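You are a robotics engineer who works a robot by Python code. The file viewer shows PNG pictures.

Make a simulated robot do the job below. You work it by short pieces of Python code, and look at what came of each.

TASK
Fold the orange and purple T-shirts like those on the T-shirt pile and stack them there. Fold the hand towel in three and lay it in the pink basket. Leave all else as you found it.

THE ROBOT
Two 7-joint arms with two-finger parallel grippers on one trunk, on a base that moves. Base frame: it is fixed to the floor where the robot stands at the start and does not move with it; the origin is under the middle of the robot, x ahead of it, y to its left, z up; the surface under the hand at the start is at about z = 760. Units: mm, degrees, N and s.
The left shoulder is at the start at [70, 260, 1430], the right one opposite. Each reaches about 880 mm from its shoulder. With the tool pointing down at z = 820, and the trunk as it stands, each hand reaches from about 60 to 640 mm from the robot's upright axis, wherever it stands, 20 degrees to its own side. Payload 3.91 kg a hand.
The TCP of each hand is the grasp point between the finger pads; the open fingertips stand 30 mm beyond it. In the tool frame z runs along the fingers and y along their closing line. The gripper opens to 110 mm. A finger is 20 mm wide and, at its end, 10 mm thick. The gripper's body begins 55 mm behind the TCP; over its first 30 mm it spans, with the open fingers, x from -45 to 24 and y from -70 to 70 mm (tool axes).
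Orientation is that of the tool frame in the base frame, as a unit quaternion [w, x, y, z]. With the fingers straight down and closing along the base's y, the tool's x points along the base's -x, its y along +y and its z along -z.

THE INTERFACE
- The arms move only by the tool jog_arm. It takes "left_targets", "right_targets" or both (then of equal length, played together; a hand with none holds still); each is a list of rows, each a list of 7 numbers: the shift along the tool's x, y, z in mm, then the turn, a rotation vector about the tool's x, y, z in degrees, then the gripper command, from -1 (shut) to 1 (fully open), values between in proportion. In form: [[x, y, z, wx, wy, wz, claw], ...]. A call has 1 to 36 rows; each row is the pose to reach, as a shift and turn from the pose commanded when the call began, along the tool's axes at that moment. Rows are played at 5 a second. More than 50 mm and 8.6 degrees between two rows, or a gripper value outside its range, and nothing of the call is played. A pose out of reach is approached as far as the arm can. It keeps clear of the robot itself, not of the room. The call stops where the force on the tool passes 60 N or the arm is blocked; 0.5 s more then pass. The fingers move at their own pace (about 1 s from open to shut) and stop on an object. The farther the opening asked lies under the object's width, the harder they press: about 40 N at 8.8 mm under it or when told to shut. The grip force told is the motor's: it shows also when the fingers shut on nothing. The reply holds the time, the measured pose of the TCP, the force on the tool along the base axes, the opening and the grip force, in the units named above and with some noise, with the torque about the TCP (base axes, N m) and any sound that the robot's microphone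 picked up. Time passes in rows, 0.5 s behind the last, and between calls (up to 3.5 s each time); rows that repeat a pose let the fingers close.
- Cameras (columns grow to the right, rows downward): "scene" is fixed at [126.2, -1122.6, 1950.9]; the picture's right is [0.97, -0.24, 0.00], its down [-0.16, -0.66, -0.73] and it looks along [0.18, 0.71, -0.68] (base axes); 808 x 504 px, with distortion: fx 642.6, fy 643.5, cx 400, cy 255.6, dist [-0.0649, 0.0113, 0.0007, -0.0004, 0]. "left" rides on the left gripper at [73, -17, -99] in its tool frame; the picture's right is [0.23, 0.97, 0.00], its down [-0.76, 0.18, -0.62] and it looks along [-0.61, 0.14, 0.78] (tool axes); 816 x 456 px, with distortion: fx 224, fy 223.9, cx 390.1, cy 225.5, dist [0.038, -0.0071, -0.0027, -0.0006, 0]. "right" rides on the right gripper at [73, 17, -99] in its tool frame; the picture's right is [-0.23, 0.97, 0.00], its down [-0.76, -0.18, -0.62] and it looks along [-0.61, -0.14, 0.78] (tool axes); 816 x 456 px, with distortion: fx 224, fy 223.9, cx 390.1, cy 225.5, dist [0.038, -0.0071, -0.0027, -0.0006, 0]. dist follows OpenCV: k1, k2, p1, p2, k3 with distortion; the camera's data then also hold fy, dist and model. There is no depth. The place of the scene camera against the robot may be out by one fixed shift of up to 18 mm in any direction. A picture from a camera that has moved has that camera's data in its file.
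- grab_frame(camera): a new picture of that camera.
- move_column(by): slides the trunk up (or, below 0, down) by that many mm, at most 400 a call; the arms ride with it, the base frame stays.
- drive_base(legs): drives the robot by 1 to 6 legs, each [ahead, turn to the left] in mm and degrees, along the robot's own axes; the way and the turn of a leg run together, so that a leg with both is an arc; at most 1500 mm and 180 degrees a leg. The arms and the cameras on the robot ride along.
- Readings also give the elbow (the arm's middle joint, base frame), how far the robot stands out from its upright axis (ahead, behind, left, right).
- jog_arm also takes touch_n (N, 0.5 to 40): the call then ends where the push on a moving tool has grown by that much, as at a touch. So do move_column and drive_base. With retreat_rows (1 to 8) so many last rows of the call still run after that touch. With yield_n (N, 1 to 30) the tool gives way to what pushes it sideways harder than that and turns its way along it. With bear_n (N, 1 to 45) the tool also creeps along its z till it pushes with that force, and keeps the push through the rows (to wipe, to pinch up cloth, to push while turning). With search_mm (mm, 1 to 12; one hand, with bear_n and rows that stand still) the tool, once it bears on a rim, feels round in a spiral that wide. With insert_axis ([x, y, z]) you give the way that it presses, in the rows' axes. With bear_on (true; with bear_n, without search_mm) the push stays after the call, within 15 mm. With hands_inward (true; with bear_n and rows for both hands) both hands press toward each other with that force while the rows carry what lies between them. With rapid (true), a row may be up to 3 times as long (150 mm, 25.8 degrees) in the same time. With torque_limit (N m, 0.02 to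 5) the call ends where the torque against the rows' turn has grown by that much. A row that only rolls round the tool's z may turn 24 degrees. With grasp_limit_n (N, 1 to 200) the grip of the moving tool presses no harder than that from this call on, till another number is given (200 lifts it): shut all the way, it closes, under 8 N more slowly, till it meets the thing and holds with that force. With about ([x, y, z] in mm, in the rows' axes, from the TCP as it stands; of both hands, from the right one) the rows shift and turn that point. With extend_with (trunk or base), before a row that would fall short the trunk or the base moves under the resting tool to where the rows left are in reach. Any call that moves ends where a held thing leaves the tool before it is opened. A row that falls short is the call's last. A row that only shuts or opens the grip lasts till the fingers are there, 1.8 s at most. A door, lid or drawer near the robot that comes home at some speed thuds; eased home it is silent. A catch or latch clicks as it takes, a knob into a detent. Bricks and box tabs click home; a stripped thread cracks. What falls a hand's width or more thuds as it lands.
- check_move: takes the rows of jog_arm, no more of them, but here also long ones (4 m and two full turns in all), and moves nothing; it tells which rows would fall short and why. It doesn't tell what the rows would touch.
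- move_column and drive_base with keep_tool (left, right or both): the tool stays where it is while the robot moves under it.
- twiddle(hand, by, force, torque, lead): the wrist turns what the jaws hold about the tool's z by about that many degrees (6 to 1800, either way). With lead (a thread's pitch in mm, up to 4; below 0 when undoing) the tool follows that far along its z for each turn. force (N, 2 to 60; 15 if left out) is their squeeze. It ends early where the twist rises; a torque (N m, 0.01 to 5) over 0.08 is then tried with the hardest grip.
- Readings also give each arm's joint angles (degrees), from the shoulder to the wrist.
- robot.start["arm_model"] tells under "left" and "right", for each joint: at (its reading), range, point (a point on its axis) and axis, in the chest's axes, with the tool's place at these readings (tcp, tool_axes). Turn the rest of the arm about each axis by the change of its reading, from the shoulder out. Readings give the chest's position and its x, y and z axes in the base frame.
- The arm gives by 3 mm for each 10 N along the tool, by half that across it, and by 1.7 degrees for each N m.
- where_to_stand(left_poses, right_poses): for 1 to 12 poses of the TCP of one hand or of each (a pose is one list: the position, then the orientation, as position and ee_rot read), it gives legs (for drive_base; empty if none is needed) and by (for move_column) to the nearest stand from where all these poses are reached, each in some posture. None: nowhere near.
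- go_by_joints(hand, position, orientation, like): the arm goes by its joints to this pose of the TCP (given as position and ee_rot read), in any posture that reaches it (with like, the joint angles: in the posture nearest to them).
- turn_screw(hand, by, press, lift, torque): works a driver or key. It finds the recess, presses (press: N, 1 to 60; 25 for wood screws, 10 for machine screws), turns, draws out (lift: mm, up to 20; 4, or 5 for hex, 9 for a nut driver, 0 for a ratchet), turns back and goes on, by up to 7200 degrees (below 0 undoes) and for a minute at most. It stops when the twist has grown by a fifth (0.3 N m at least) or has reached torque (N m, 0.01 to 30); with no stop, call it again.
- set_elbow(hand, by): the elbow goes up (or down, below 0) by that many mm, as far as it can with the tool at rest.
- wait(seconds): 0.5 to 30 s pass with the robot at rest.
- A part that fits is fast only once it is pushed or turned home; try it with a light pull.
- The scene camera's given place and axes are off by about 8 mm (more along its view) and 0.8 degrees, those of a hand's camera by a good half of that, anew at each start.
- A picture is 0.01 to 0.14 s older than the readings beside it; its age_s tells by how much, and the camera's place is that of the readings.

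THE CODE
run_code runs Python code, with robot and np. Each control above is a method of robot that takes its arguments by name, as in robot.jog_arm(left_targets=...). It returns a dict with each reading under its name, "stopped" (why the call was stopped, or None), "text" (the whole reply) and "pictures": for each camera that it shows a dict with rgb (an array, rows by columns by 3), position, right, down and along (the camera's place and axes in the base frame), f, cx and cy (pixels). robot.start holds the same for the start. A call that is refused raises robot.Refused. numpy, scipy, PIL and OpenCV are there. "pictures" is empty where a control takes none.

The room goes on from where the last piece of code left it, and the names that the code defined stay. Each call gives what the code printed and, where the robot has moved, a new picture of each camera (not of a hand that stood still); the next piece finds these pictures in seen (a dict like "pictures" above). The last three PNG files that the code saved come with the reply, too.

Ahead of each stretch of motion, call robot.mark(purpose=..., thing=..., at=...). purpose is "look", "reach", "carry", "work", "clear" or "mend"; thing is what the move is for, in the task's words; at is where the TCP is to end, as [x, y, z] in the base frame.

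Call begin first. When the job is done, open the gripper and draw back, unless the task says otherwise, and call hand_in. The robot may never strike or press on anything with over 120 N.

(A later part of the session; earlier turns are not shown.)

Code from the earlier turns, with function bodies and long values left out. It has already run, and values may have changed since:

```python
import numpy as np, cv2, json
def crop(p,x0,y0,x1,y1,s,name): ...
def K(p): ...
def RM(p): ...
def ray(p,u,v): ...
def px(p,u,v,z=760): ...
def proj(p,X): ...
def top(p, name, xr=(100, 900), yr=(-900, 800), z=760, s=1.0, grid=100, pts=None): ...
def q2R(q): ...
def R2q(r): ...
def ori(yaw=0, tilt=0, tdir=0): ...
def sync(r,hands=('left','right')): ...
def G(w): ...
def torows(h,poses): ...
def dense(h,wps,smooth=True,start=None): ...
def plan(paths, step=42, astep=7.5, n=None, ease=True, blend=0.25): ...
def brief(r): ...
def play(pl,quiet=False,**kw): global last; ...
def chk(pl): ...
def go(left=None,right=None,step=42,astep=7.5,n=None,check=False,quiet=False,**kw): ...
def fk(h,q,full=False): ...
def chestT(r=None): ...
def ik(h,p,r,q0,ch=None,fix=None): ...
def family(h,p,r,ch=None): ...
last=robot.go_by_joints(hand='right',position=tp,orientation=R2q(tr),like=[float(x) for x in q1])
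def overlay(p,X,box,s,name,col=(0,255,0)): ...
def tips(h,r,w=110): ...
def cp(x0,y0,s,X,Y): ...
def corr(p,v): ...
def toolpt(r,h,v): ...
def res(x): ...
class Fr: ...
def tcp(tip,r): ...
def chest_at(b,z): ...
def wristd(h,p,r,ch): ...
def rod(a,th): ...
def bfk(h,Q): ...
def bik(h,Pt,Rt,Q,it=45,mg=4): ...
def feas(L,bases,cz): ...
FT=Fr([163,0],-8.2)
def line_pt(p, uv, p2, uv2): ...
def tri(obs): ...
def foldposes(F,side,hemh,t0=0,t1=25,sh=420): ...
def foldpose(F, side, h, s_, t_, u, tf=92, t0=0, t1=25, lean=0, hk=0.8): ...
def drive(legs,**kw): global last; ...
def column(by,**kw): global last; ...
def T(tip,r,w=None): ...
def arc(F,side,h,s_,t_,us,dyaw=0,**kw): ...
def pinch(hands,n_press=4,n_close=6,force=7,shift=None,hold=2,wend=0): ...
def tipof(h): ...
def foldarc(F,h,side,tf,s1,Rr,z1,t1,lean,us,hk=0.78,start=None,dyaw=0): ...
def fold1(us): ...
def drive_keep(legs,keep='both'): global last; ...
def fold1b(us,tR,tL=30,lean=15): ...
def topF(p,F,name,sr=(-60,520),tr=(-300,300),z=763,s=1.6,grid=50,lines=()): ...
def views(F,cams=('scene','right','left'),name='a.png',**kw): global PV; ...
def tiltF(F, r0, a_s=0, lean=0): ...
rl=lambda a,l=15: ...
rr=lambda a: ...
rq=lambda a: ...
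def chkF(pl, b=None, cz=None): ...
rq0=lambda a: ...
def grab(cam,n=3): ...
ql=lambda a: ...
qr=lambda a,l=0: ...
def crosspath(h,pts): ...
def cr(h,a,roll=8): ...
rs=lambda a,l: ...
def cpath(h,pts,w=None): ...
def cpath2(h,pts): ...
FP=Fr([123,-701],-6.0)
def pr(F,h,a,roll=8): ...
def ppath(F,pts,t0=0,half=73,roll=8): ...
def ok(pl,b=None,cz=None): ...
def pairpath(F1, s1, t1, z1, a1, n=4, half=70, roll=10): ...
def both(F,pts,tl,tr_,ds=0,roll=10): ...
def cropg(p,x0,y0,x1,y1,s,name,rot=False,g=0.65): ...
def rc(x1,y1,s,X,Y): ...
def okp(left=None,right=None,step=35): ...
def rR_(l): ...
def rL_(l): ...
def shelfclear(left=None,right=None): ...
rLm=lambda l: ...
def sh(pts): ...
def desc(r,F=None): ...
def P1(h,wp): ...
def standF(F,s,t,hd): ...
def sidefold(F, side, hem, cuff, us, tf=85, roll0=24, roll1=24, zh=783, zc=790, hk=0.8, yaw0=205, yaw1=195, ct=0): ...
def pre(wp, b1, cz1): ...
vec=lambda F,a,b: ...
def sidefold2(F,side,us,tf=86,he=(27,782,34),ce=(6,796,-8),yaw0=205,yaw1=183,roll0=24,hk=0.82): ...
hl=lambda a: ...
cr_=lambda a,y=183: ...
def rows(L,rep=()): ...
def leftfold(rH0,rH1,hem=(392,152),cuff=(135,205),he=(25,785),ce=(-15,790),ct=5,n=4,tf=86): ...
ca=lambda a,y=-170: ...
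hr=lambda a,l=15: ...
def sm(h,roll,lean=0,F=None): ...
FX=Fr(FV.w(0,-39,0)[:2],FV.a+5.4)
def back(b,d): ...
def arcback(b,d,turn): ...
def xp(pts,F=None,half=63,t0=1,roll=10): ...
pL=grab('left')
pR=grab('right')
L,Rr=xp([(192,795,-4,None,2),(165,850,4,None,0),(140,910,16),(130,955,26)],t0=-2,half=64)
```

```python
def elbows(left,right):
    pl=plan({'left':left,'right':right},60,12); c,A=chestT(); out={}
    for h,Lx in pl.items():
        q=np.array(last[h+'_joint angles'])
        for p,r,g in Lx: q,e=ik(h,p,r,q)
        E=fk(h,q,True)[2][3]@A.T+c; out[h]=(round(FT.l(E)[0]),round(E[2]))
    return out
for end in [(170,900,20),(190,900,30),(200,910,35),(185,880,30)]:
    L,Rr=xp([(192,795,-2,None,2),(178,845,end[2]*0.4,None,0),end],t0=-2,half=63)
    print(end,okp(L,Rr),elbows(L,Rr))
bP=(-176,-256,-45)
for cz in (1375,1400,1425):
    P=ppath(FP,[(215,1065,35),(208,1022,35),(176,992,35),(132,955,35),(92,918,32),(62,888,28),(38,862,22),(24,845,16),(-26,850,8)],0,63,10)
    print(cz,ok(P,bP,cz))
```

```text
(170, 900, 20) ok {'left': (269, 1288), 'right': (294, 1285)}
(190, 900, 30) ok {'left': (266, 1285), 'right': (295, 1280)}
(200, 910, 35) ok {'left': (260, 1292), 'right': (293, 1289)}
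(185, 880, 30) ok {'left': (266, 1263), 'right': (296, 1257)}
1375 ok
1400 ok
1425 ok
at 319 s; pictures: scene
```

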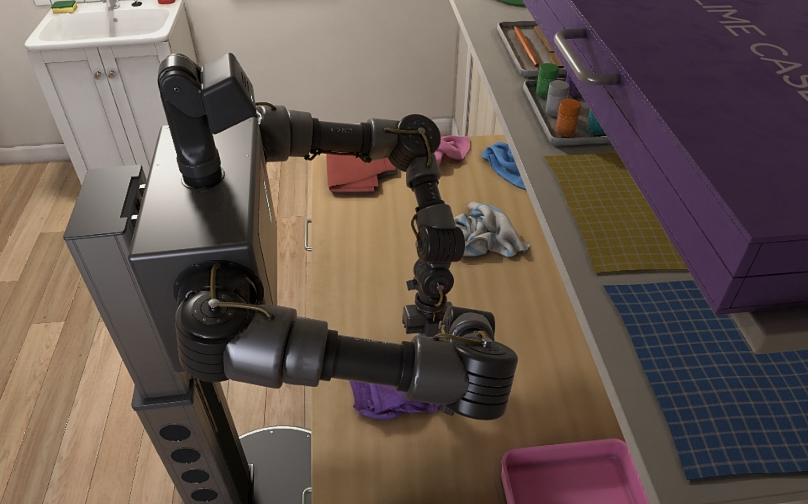

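```python
L,Rr=xp([(192,795,-2,None,2),(180,845,12,None,0),(188,900,30)],t0=-2,half=63)
robot.mark(purpose='carry',thing='folded purple T-shirt to the T-shirt pile',at=FP.w(24,0,875).round().tolist())
go(L,Rr,step=26,astep=6)
us=[FT.l(np.array(last[h+'_elbow']))[0] for h in ('left','right')]; print(us)
if max(us)<300 and min(last['left_grip_width'],last['right_grip_width'])>3:
    column(80)
```

```text
t=321.1 stopped=None
 left p=[363.1, -234.2, 923.6] F=[-1.2, -1.1, 1.0] w=6.1 f=27.6 j=[98, -9, -127, 131, -73, -45, 142] el=[415, -107, 1295]
 right p=[359.8, -373.9, 922.1] F=[-0.1, 1.9, -0.1] w=6.9 f=25.9 j=[95, 6, -125, 135, -68, -51, 120] el=[379, -563, 1272]
 base=[-37.5, -243.3, -4.9] chest z=1260
 left joints allow a turn about the tool's z of: [310.0, -30.0] | right joints allow a turn about the tool's z of: [50.0, -290.0] | stops so far: 1
[np.float64(264.35944743923915), np.float64(294.24692211835537)]
t=322.7 stopped=None
 left p=[364.5, -234.1, 1001.8] F=[0.6, -1.4, -0.4] w=6.1 f=26.8 j=[98, -9, -127, 131, -72, -45, 142] el=[417, -113, 1375]
 right p=[360.0, -374.5, 1002.5] F=[-0.3, 1.7, -1.2] w=6.9 f=25.8 j=[95, 6, -125, 135, -68, -51, 120] el=[383, -563, 1355]
 base=[-37.5, -243.3, -4.9] chest z=1340
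 stops so far: 1
at 323 s; pictures: scene, right, left
```

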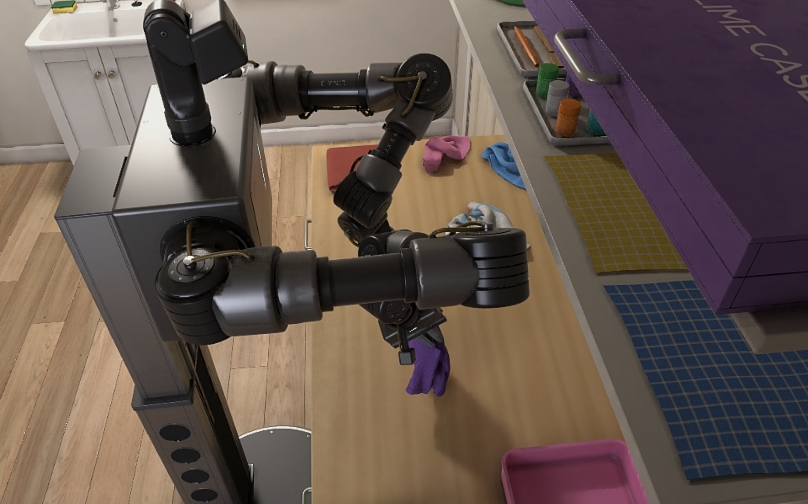

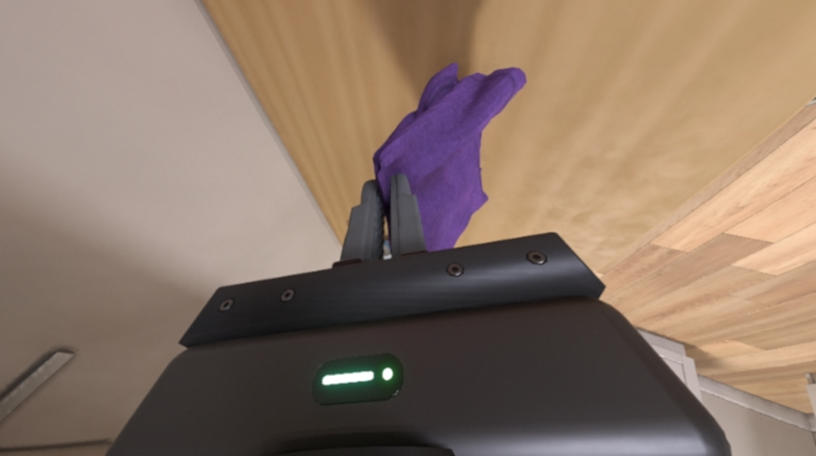

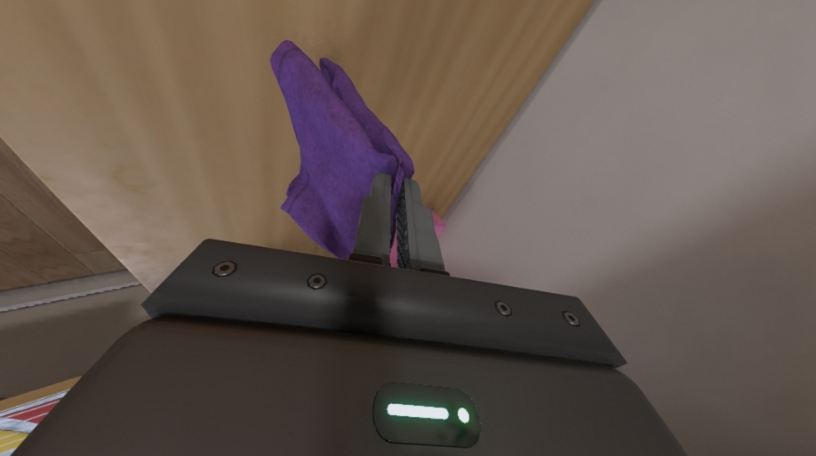

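```python
bP=(-172,-232,-45.5)
P=ppath(FP,[(215,1065,35),(208,1022,35),(176,992,35),(132,955,35),(92,918,32),(62,888,28),(38,862,22),(24,845,16),(-26,850,8)],0,63,10)
r_=ok(P,bP,1420); print(r_)
if r_=='ok':
    drive([[-135,0]]); column(80); drive([[0,-40.5]])
    print(FP.l(tipof('left')),FP.l(tipof('right')),tipof('left')[2])
```

```text
ok
t=324.6 stopped=None
 left p=[221.9, -219.2, 1004.2] F=[-0.9, -0.6, -0.2] w=6.1 f=27.1 j=[98, -9, -127, 131, -72, -45, 142] el=[278, -96, 1373]
 right p=[218.2, -358.8, 1003.7] F=[-0.7, 1.9, 0.0] w=6.9 f=26.0 j=[95, 6, -125, 135, -68, -51, 120] el=[244, -547, 1352]
 base=[-173.2, -231.4, -5.4] chest z=1340
 stops so far: 1
t=326.2 stopped=None
 left p=[226.5, -219.6, 1082.2] F=[-0.1, -1.4, -0.5] w=6.1 f=26.9 j=[98, -9, -127, 131, -72, -45, 142] el=[278, -96, 1453]
 right p=[223.1, -358.1, 1081.7] F=[0.1, 0.9, -0.5] w=6.9 f=25.2 j=[95, 6, -125, 135, -68, -50, 120] el=[245, -545, 1432]
 base=[-173.2, -231.4, -5.4] chest z=1419
 stops so far: 1
t=328.9 stopped=None
 left p=[132.0, -488.0, 1082.8] F=[-0.8, -0.9, -0.2] w=6.4 f=26.4 j=[98, -9, -127, 131, -72, -45, 143] el=[251, -428, 1454]
 right p=[36.9, -590.6, 1081.7] F=[1.3, 0.6, -0.6] w=6.9 f=25.7 j=[95, 6, -125, 135, -68, -50, 120] el=[-68, -745, 1433]
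 base=[-180.3, -230.9, -46.9] chest z=1418
 stops so far: 1
[ -4.87277949 199.61018728] [-82.23976428  96.03611257] 1057.19796474868
at 329 s; pictures: scene, right, left
```

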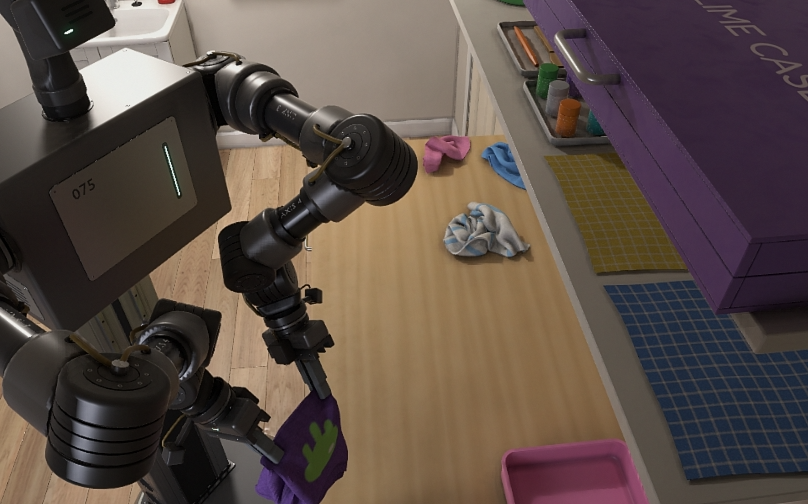

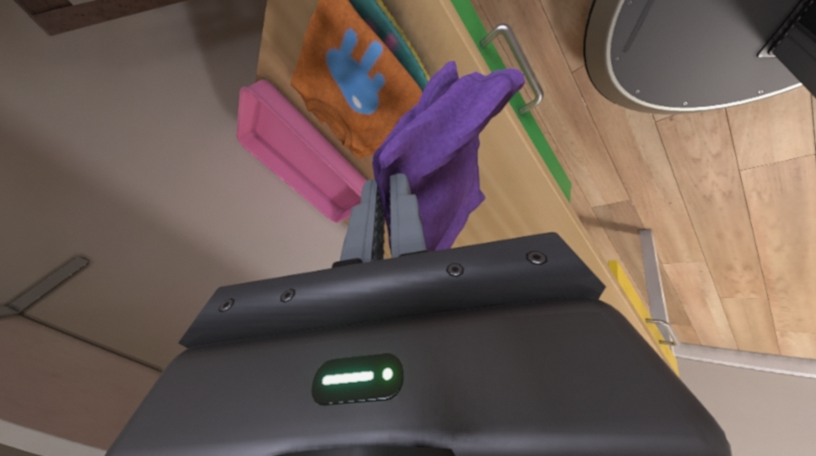

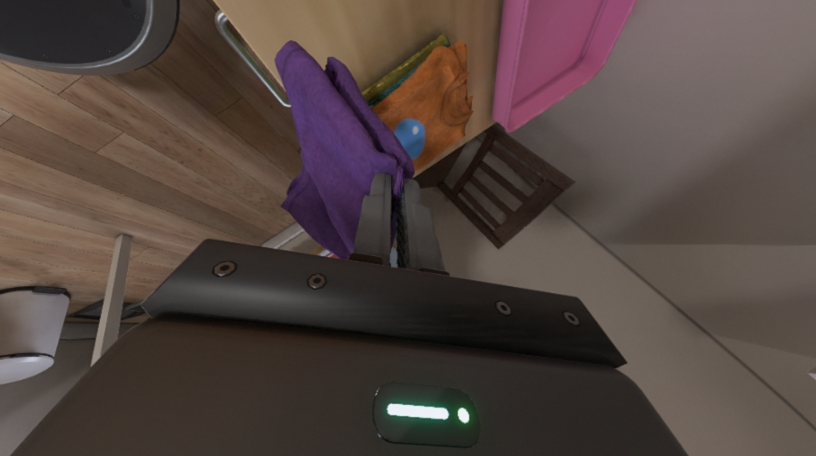

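```python
views(FP,cams=('left','right'),name='a.png',sr=(-80,300),tr=(-190,190),s=2.2,z=820,lines=(-90,90))
pL=PV['left']; pR=PV['right']; pS=grab('scene')
cropg(pL,330,20,520,200,5,'b.png',g=0.7); cropg(pR,270,0,460,180,5,'c.png',g=0.7)
```

```text
at 330 s; pictures: a.png, b.png, c.png
```

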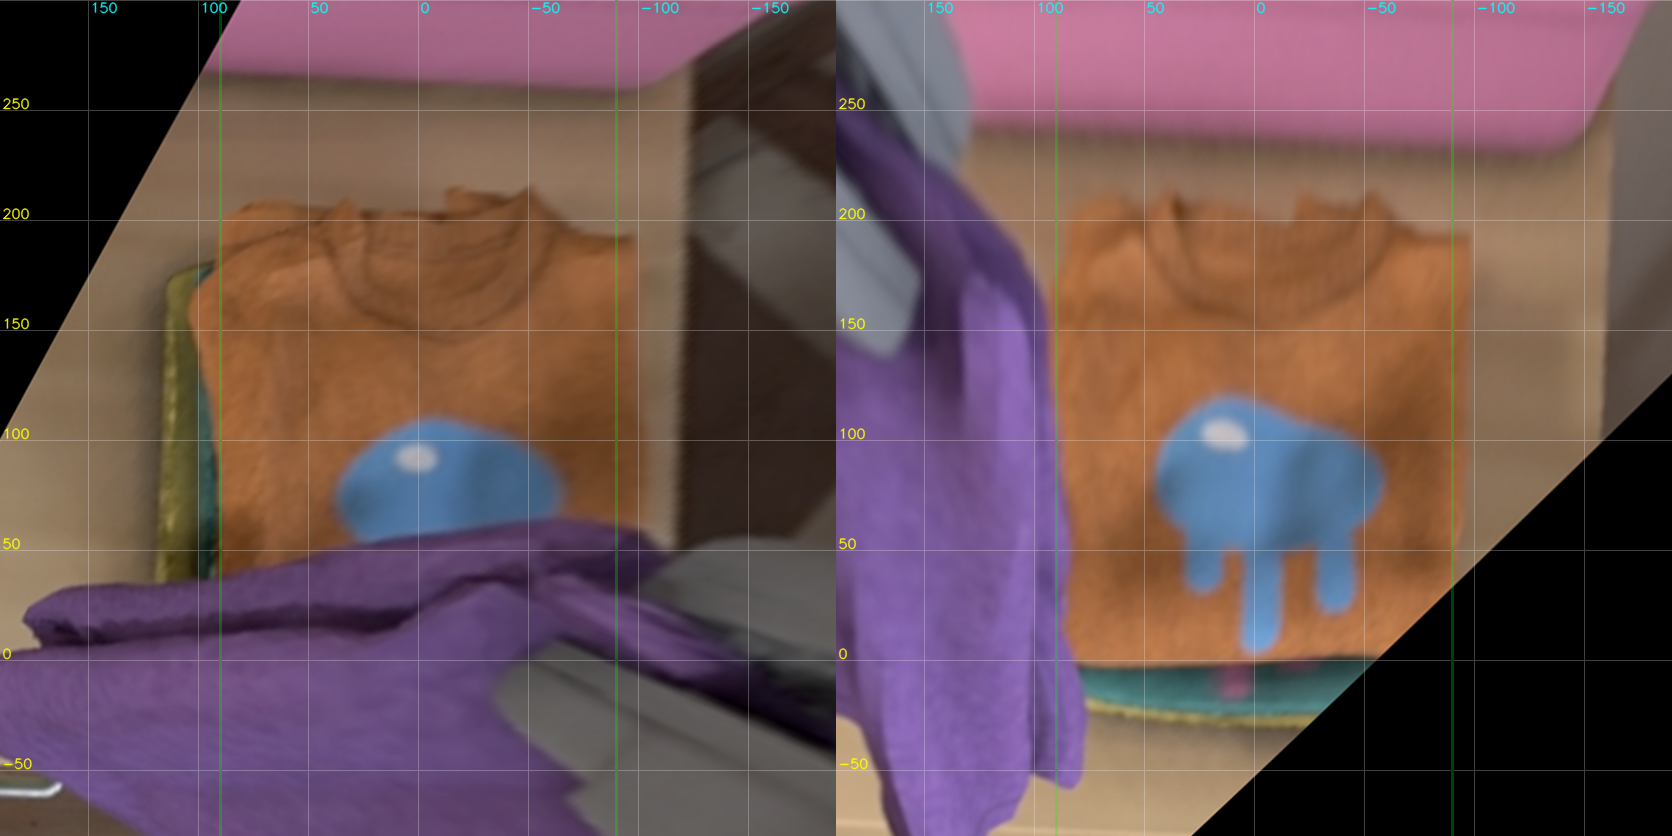

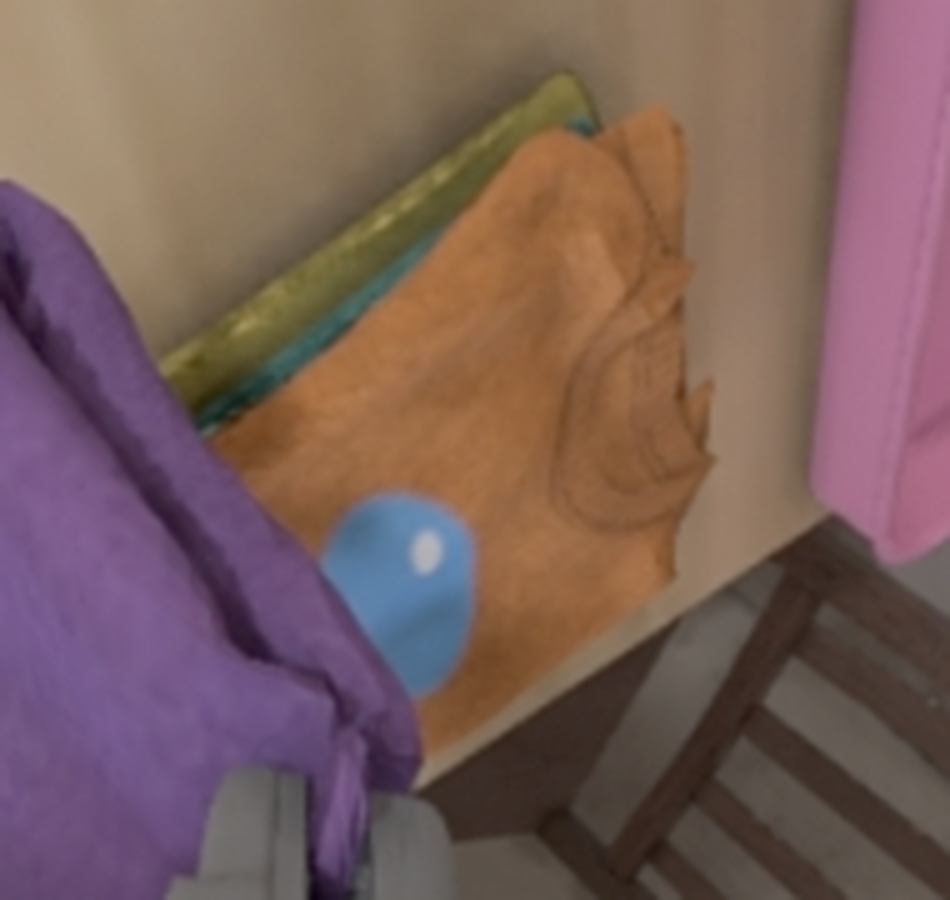

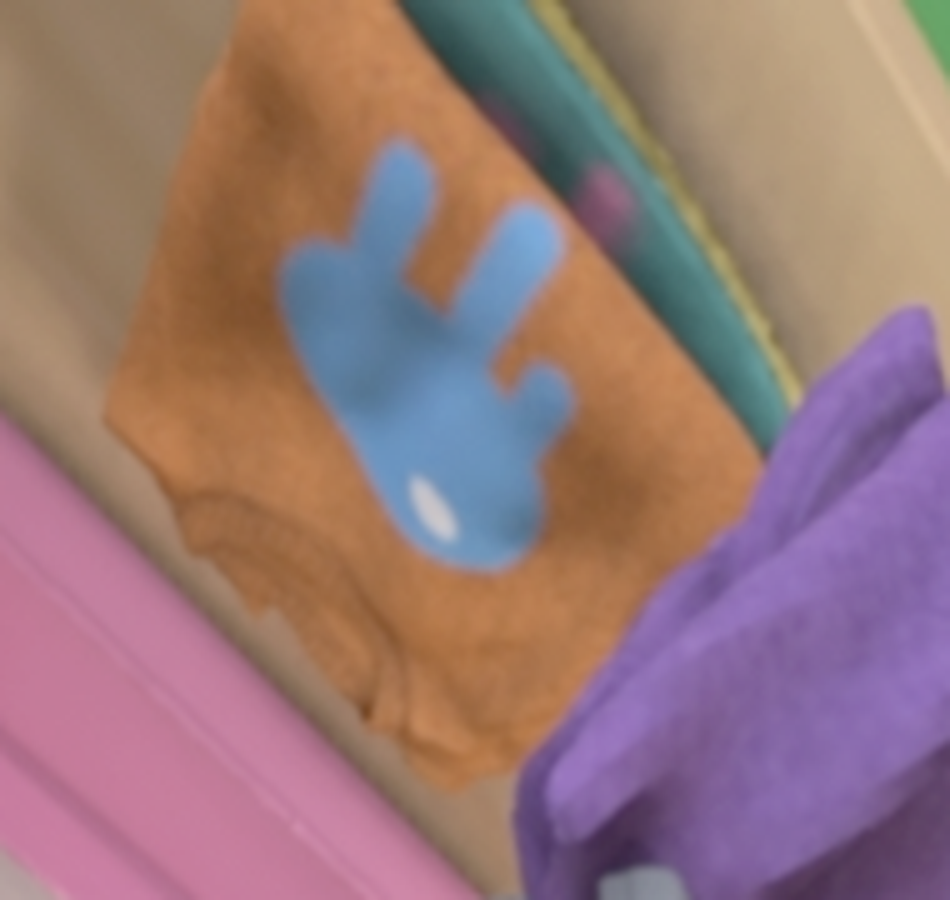

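```python
X,e=tri([(pL,cp(330,20,5,427,552)),(pR,cp(270,0,5,433,508))]); print('orange mid',FP.l(X),X[2],e)
X,e=tri([(pL,cp(330,20,5,672,578)),(pR,cp(270,0,5,105,412))]); print('orange corner',FP.l(X),X[2],e)
a=tipof('left'); b=tipof('right'); m=(a+b)/2; d=a-b; FH=Fr(m[:2],np.degrees(np.arctan2(-d[0],d[1])))
for nm,ul,ur in [('hemL',(283,43),(486,199)),('hemR',(283,207),(521,74))]:
    X,e=tri([(pL,ul),(pR,ur)]); print(nm,FH.l(X),X[2]-m[2],e)
cropg(pS,240,380,370,504,7,'a.png',g=0.6)
cropg(pL,260,20,440,270,4,'b.png',g=0.55); cropg(pR,360,40,540,270,4,'c.png',g=0.55)
```

```text
orange mid [87.56711525 15.69907401] 835.629715108894 [0.03391205712431257, 0.04409763702901584]
orange corner [192.54485224 -99.54568105] 816.8733062078286 [0.27886501676545, 0.3428175654420169]
hemL [-33.9173659   90.23956569] -161.9852413260718 [6.739827756697087, 3.749804921519485]
hemR [-57.19133412 -75.77232444] -136.53372693427536 [0.26651641162655165, 0.44398248663884954]
at 330 s; pictures: a.png, b.png, c.png
```

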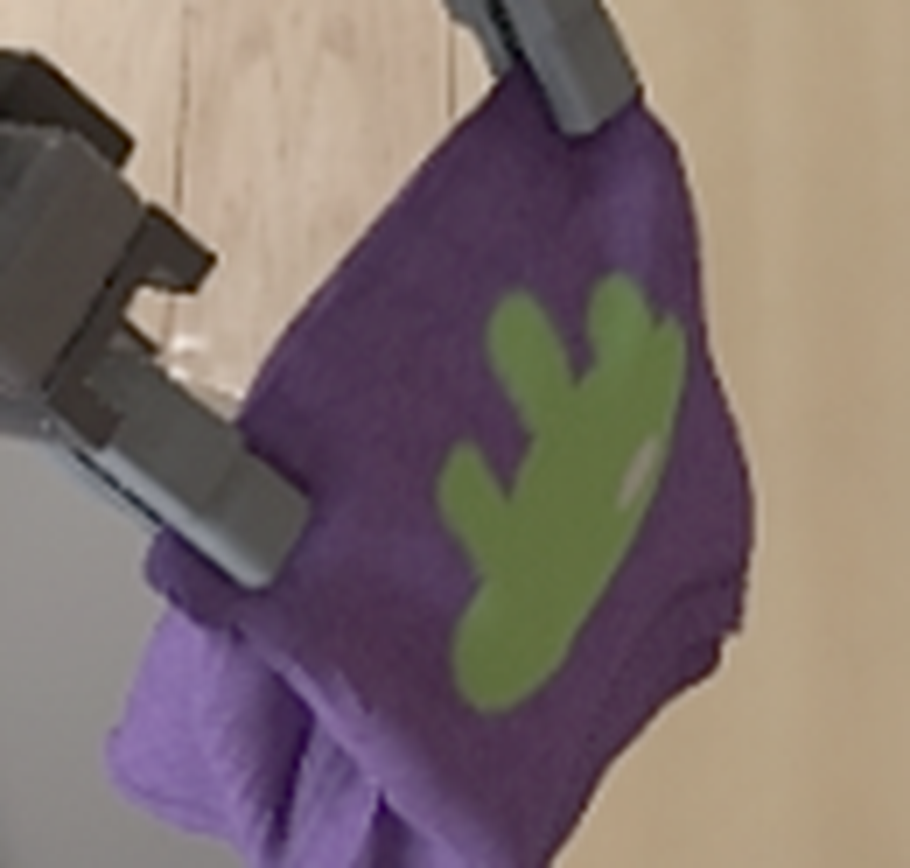

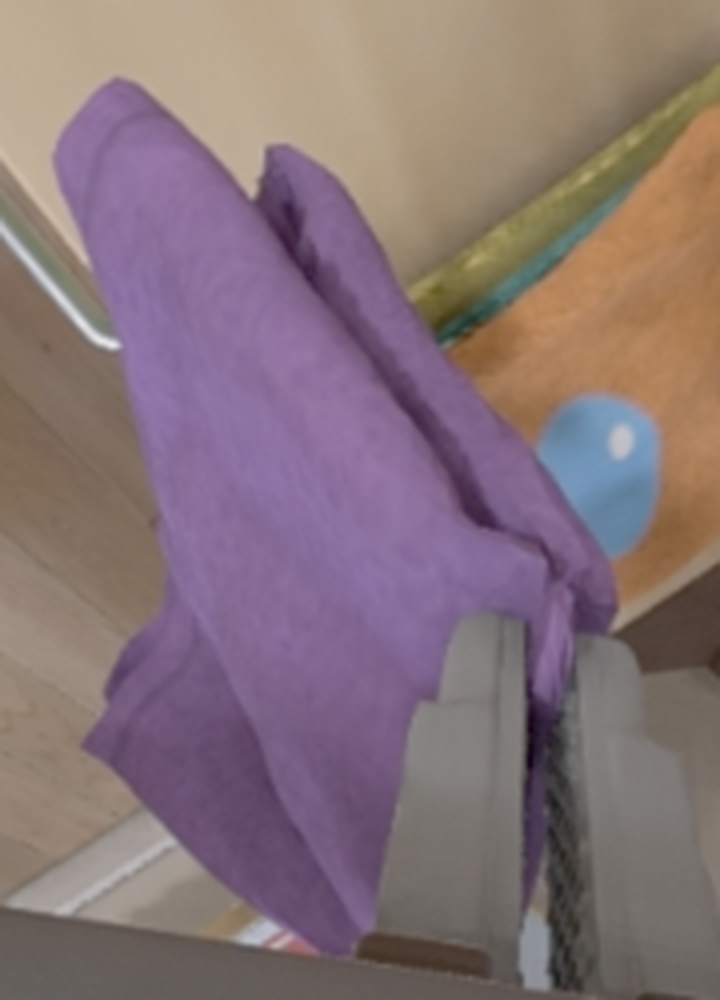

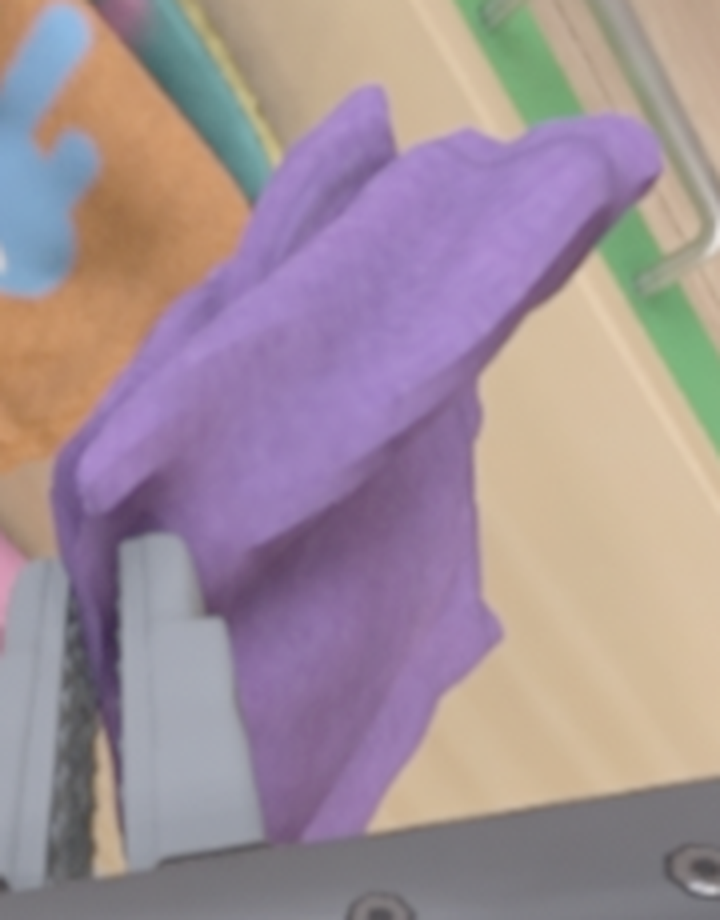

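```python
P=pairpath(FP,222,-3,1052,58,half=63)
lay=[(219,1010,62),(200,985,62),(167,968,60),(130,945,55),(92,915,46),(62,888,36),(38,864,26),(24,848,18)]
L2,R2=xp(lay,F=FP,t0=-3,half=63)
print(okp(**P),shelfclear(**P))
print(okp(P['left']+L2,P['right']+R2),shelfclear(P['left']+L2,P['right']+R2))
```

```text
ok {'left': 169, 'right': 272}
ok {'left': 169, 'right': 286}
at 330 s; pictures: scene
```

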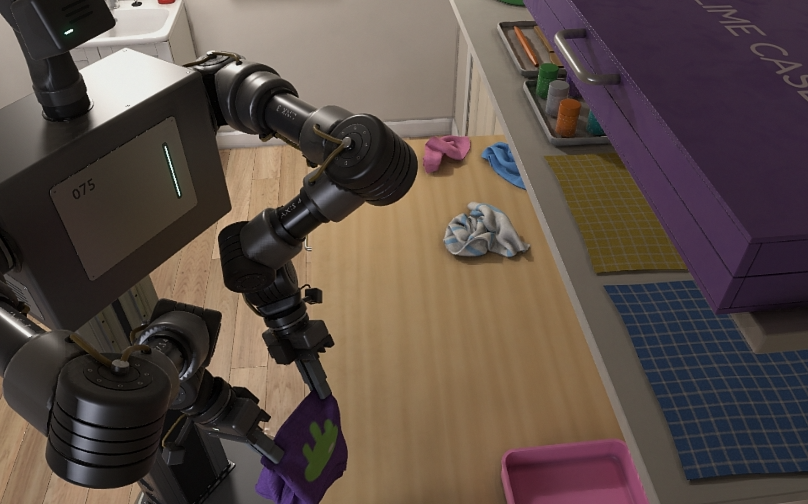

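```python
robot.mark(purpose='carry',thing='folded purple T-shirt to the T-shirt pile',at=FP.w(24,-3,875).round().tolist())
go(**P,step=36,astep=6)
pL=grab('left'); pR=grab('right')
cropg(pL,100,0,460,270,3,'b.png',g=0.6); cropg(pR,340,0,700,270,3,'c.png',g=0.6)
```

```text
t=332.3 stopped=None
 left p=[322.7, -657.9, 1069.5] F=[0.2, -0.7, 0.1] w=6.3 f=26.3 j=[86, -16, -131, 64, -79, -40, 128] el=[210, -448, 1372]
 right p=[310.9, -791.2, 1065.9] F=[0.2, -0.2, -0.1] w=6.8 f=25.9 j=[77, 14, -116, 57, -1, 7, 7] el=[-118, -768, 1322]
 base=[-180.3, -230.9, -46.9] chest z=1417
 left joints allow a turn about the tool's z of: [310.0, -50.0] | right joints allow a turn about the tool's z of: [280.0, -200.0] | stops so far: 1
at 333 s; pictures: scene, right, left, b.png, c.png
```

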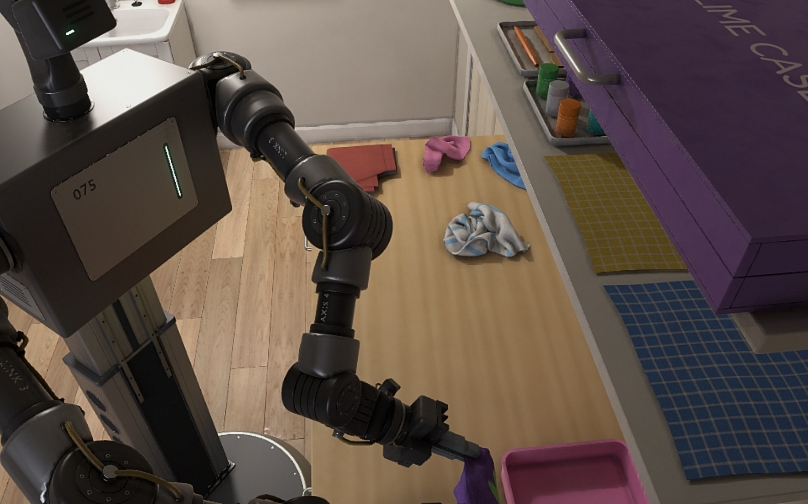

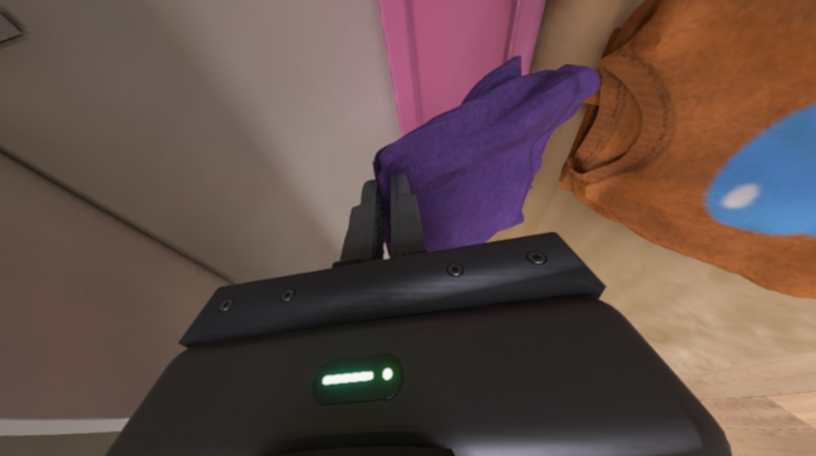

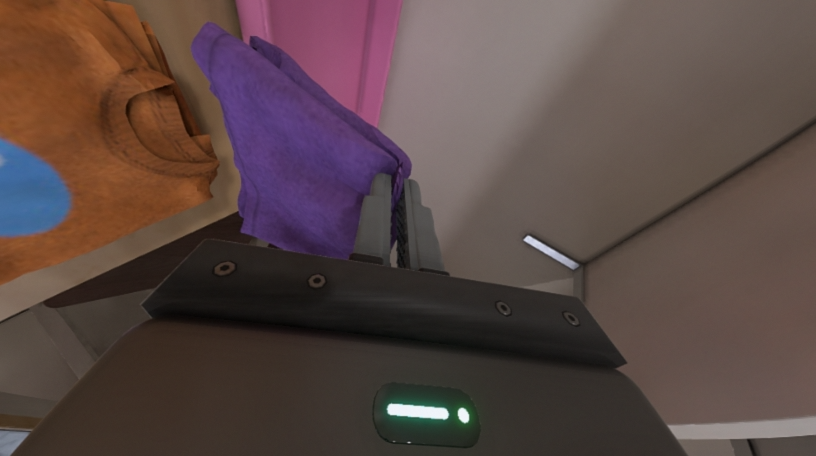

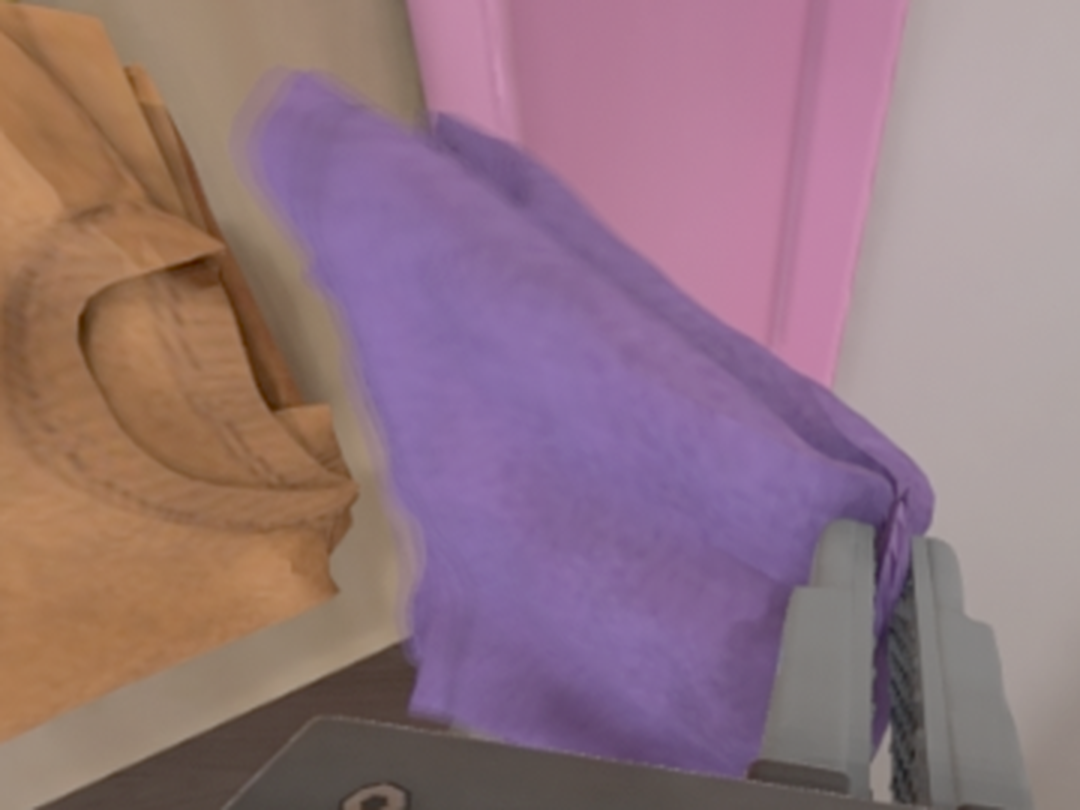

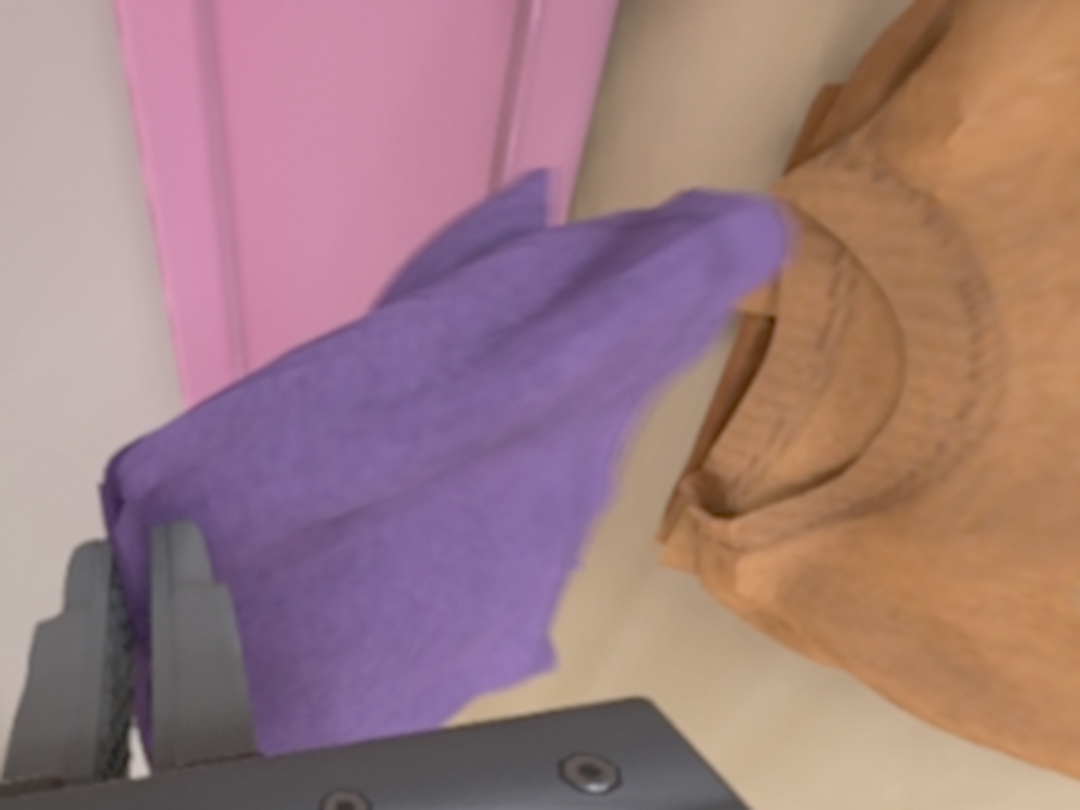

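```python
pL=grab('left'); pR=grab('right')
cropg(pL,160,0,430,270,4,'b.png',g=0.6); cropg(pR,360,0,630,270,4,'c.png',g=0.6)
```

```text
at 335 s; pictures: b.png, c.png
```

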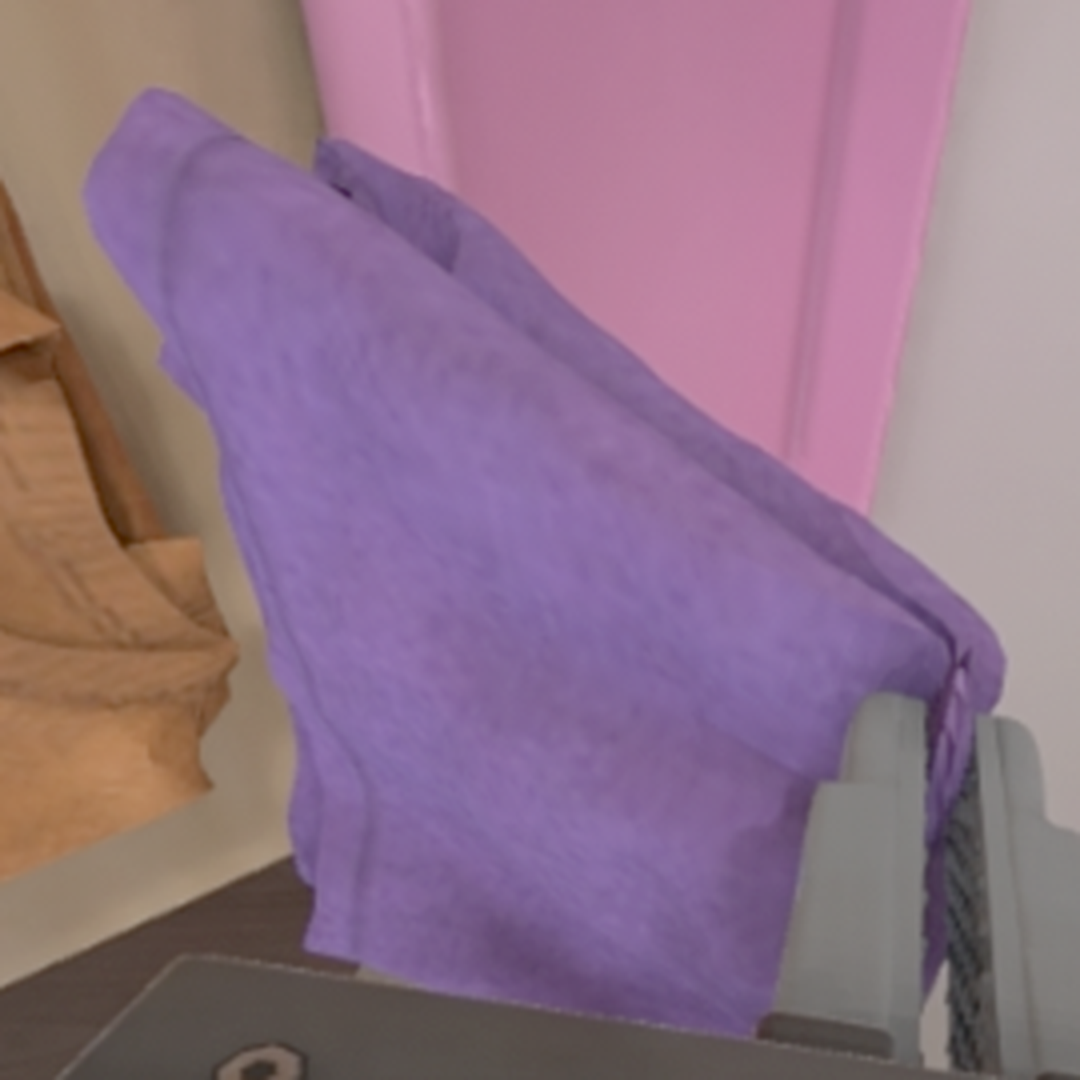

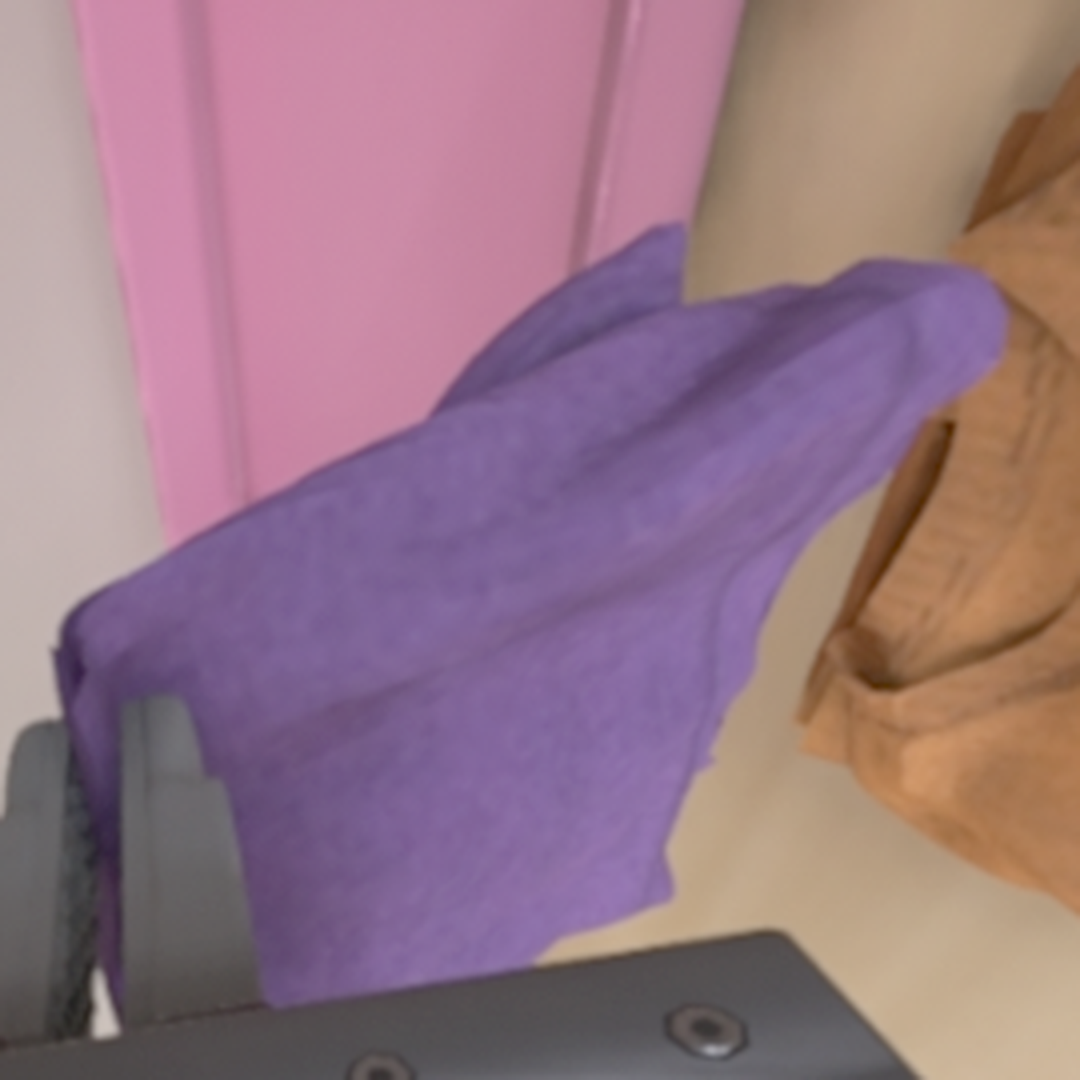

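```python
for nm,ul,ur in [('hemL',(90,180),(673,895)),('hemL2',(150,88),(673,895)),('hemR',(305,947),(1003,310)),('hemR2',(305,947),(960,262)),('neckL',(160,360),(712,765)),('neckL2',(320,140),(712,765)),('neckR',(295,850),(682,225))]:
    X,e=tri([(pL,cp(160,0,4,*ul)),(pR,cp(360,0,4,*ur))]); print(nm,FP.l(X).round(),round(X[2]),np.round(e,1))
print(FP.l(tipof('left')),FP.l(tipof('right')))
```

```text
hemL [196.  83.] 893 [3.3 1.6]
hemL2 [205.  94.] 887 [15.5  7.1]
hemR [172. -84.] 908 [0.3 0.7]
hemR2 [177. -89.] 906 [4.4 8.8]
neckL [205.  48.] 874 [0.9 0.6]
neckL2 [235.  78.] 855 [30.2 18.8]
neckR [210. -86.] 889 [23.1 35.9]
[222.  60.] [222. -66.]
at 335 s; pictures: none, as the robot has not moved
```

```python
lay=[(231,1020,60),(230,998,61),(221,981,61),(190,972,60),(150,959,56),(110,934,49),(75,903,40),(46,873,29),(27,850,20)]
L2,R2=xp(lay,F=FP,t0=-3,half=63)
print(okp(L2,R2))
go(L2,R2,step=20,astep=6)
views(FP,cams=('left','right'),name='a.png',sr=(-80,300),tr=(-190,190),s=2.0,z=845,lines=(-90,90))
```

```text
ok
t=338.4 stopped=None
 left p=[147.2, -639.0, 876.4] F=[0.2, 0.5, -0.9] w=6.3 f=26.0 j=[53, -10, -90, 53, -58, -53, 87] el=[195, -380, 1199]
 right p=[132.4, -771.7, 878.8] F=[0.7, -0.4, 0.2] w=6.8 f=25.0 j=[71, 15, -125, 58, -25, 10, 10] el=[-135, -762, 1283]
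 base=[-180.3, -230.9, -46.9] chest z=1418
 left joints allow a turn about the tool's z of: [300.0, -180.0] | right joints allow a turn about the tool's z of: [310.0, -200.0] | stops so far: 1
at 339 s; pictures: scene, right, left, a.png
```

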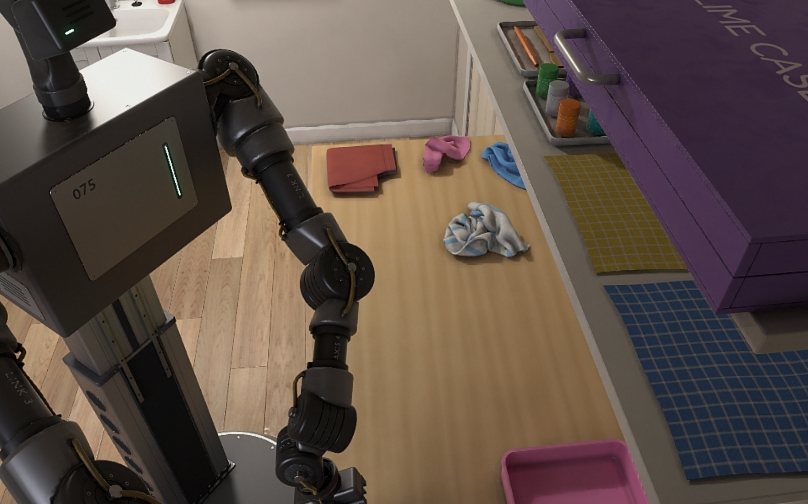

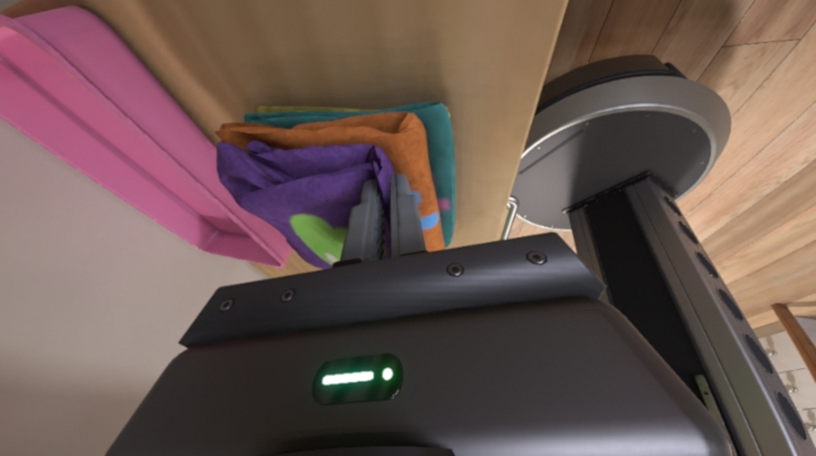

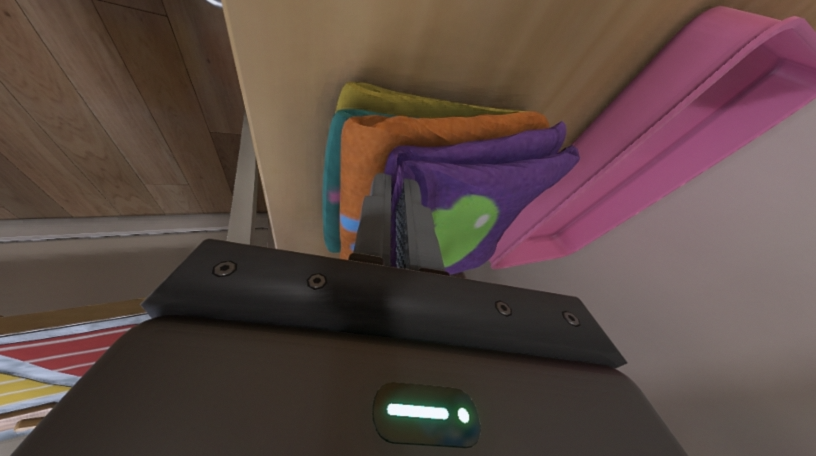

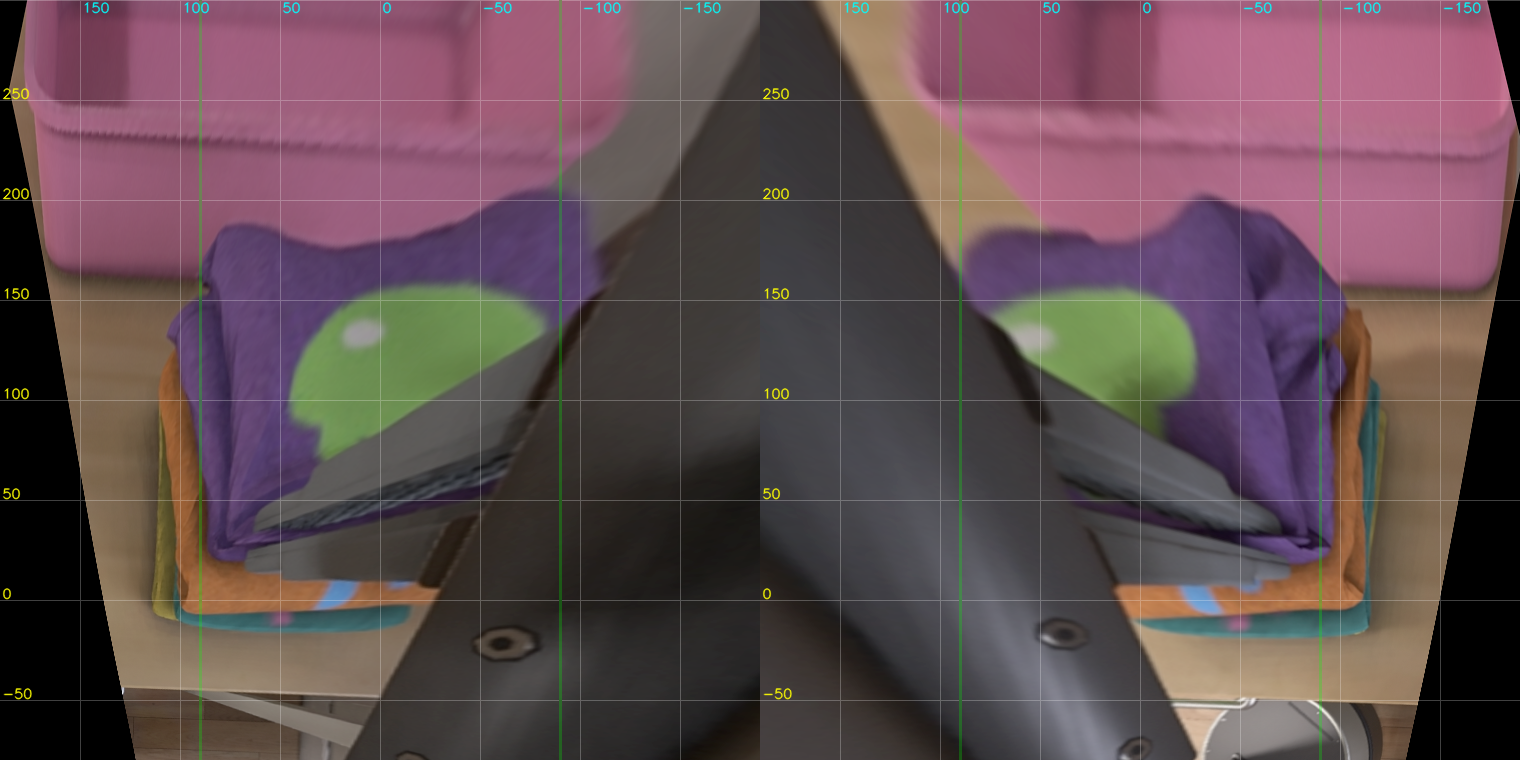

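```python
pL=PV['left']; pR=PV['right']
cropg(pL,310,70,600,290,4,'b.png',g=0.6); cropg(pR,190,80,480,300,4,'c.png',g=0.6)
```

```text
at 339 s; pictures: b.png, c.png
```

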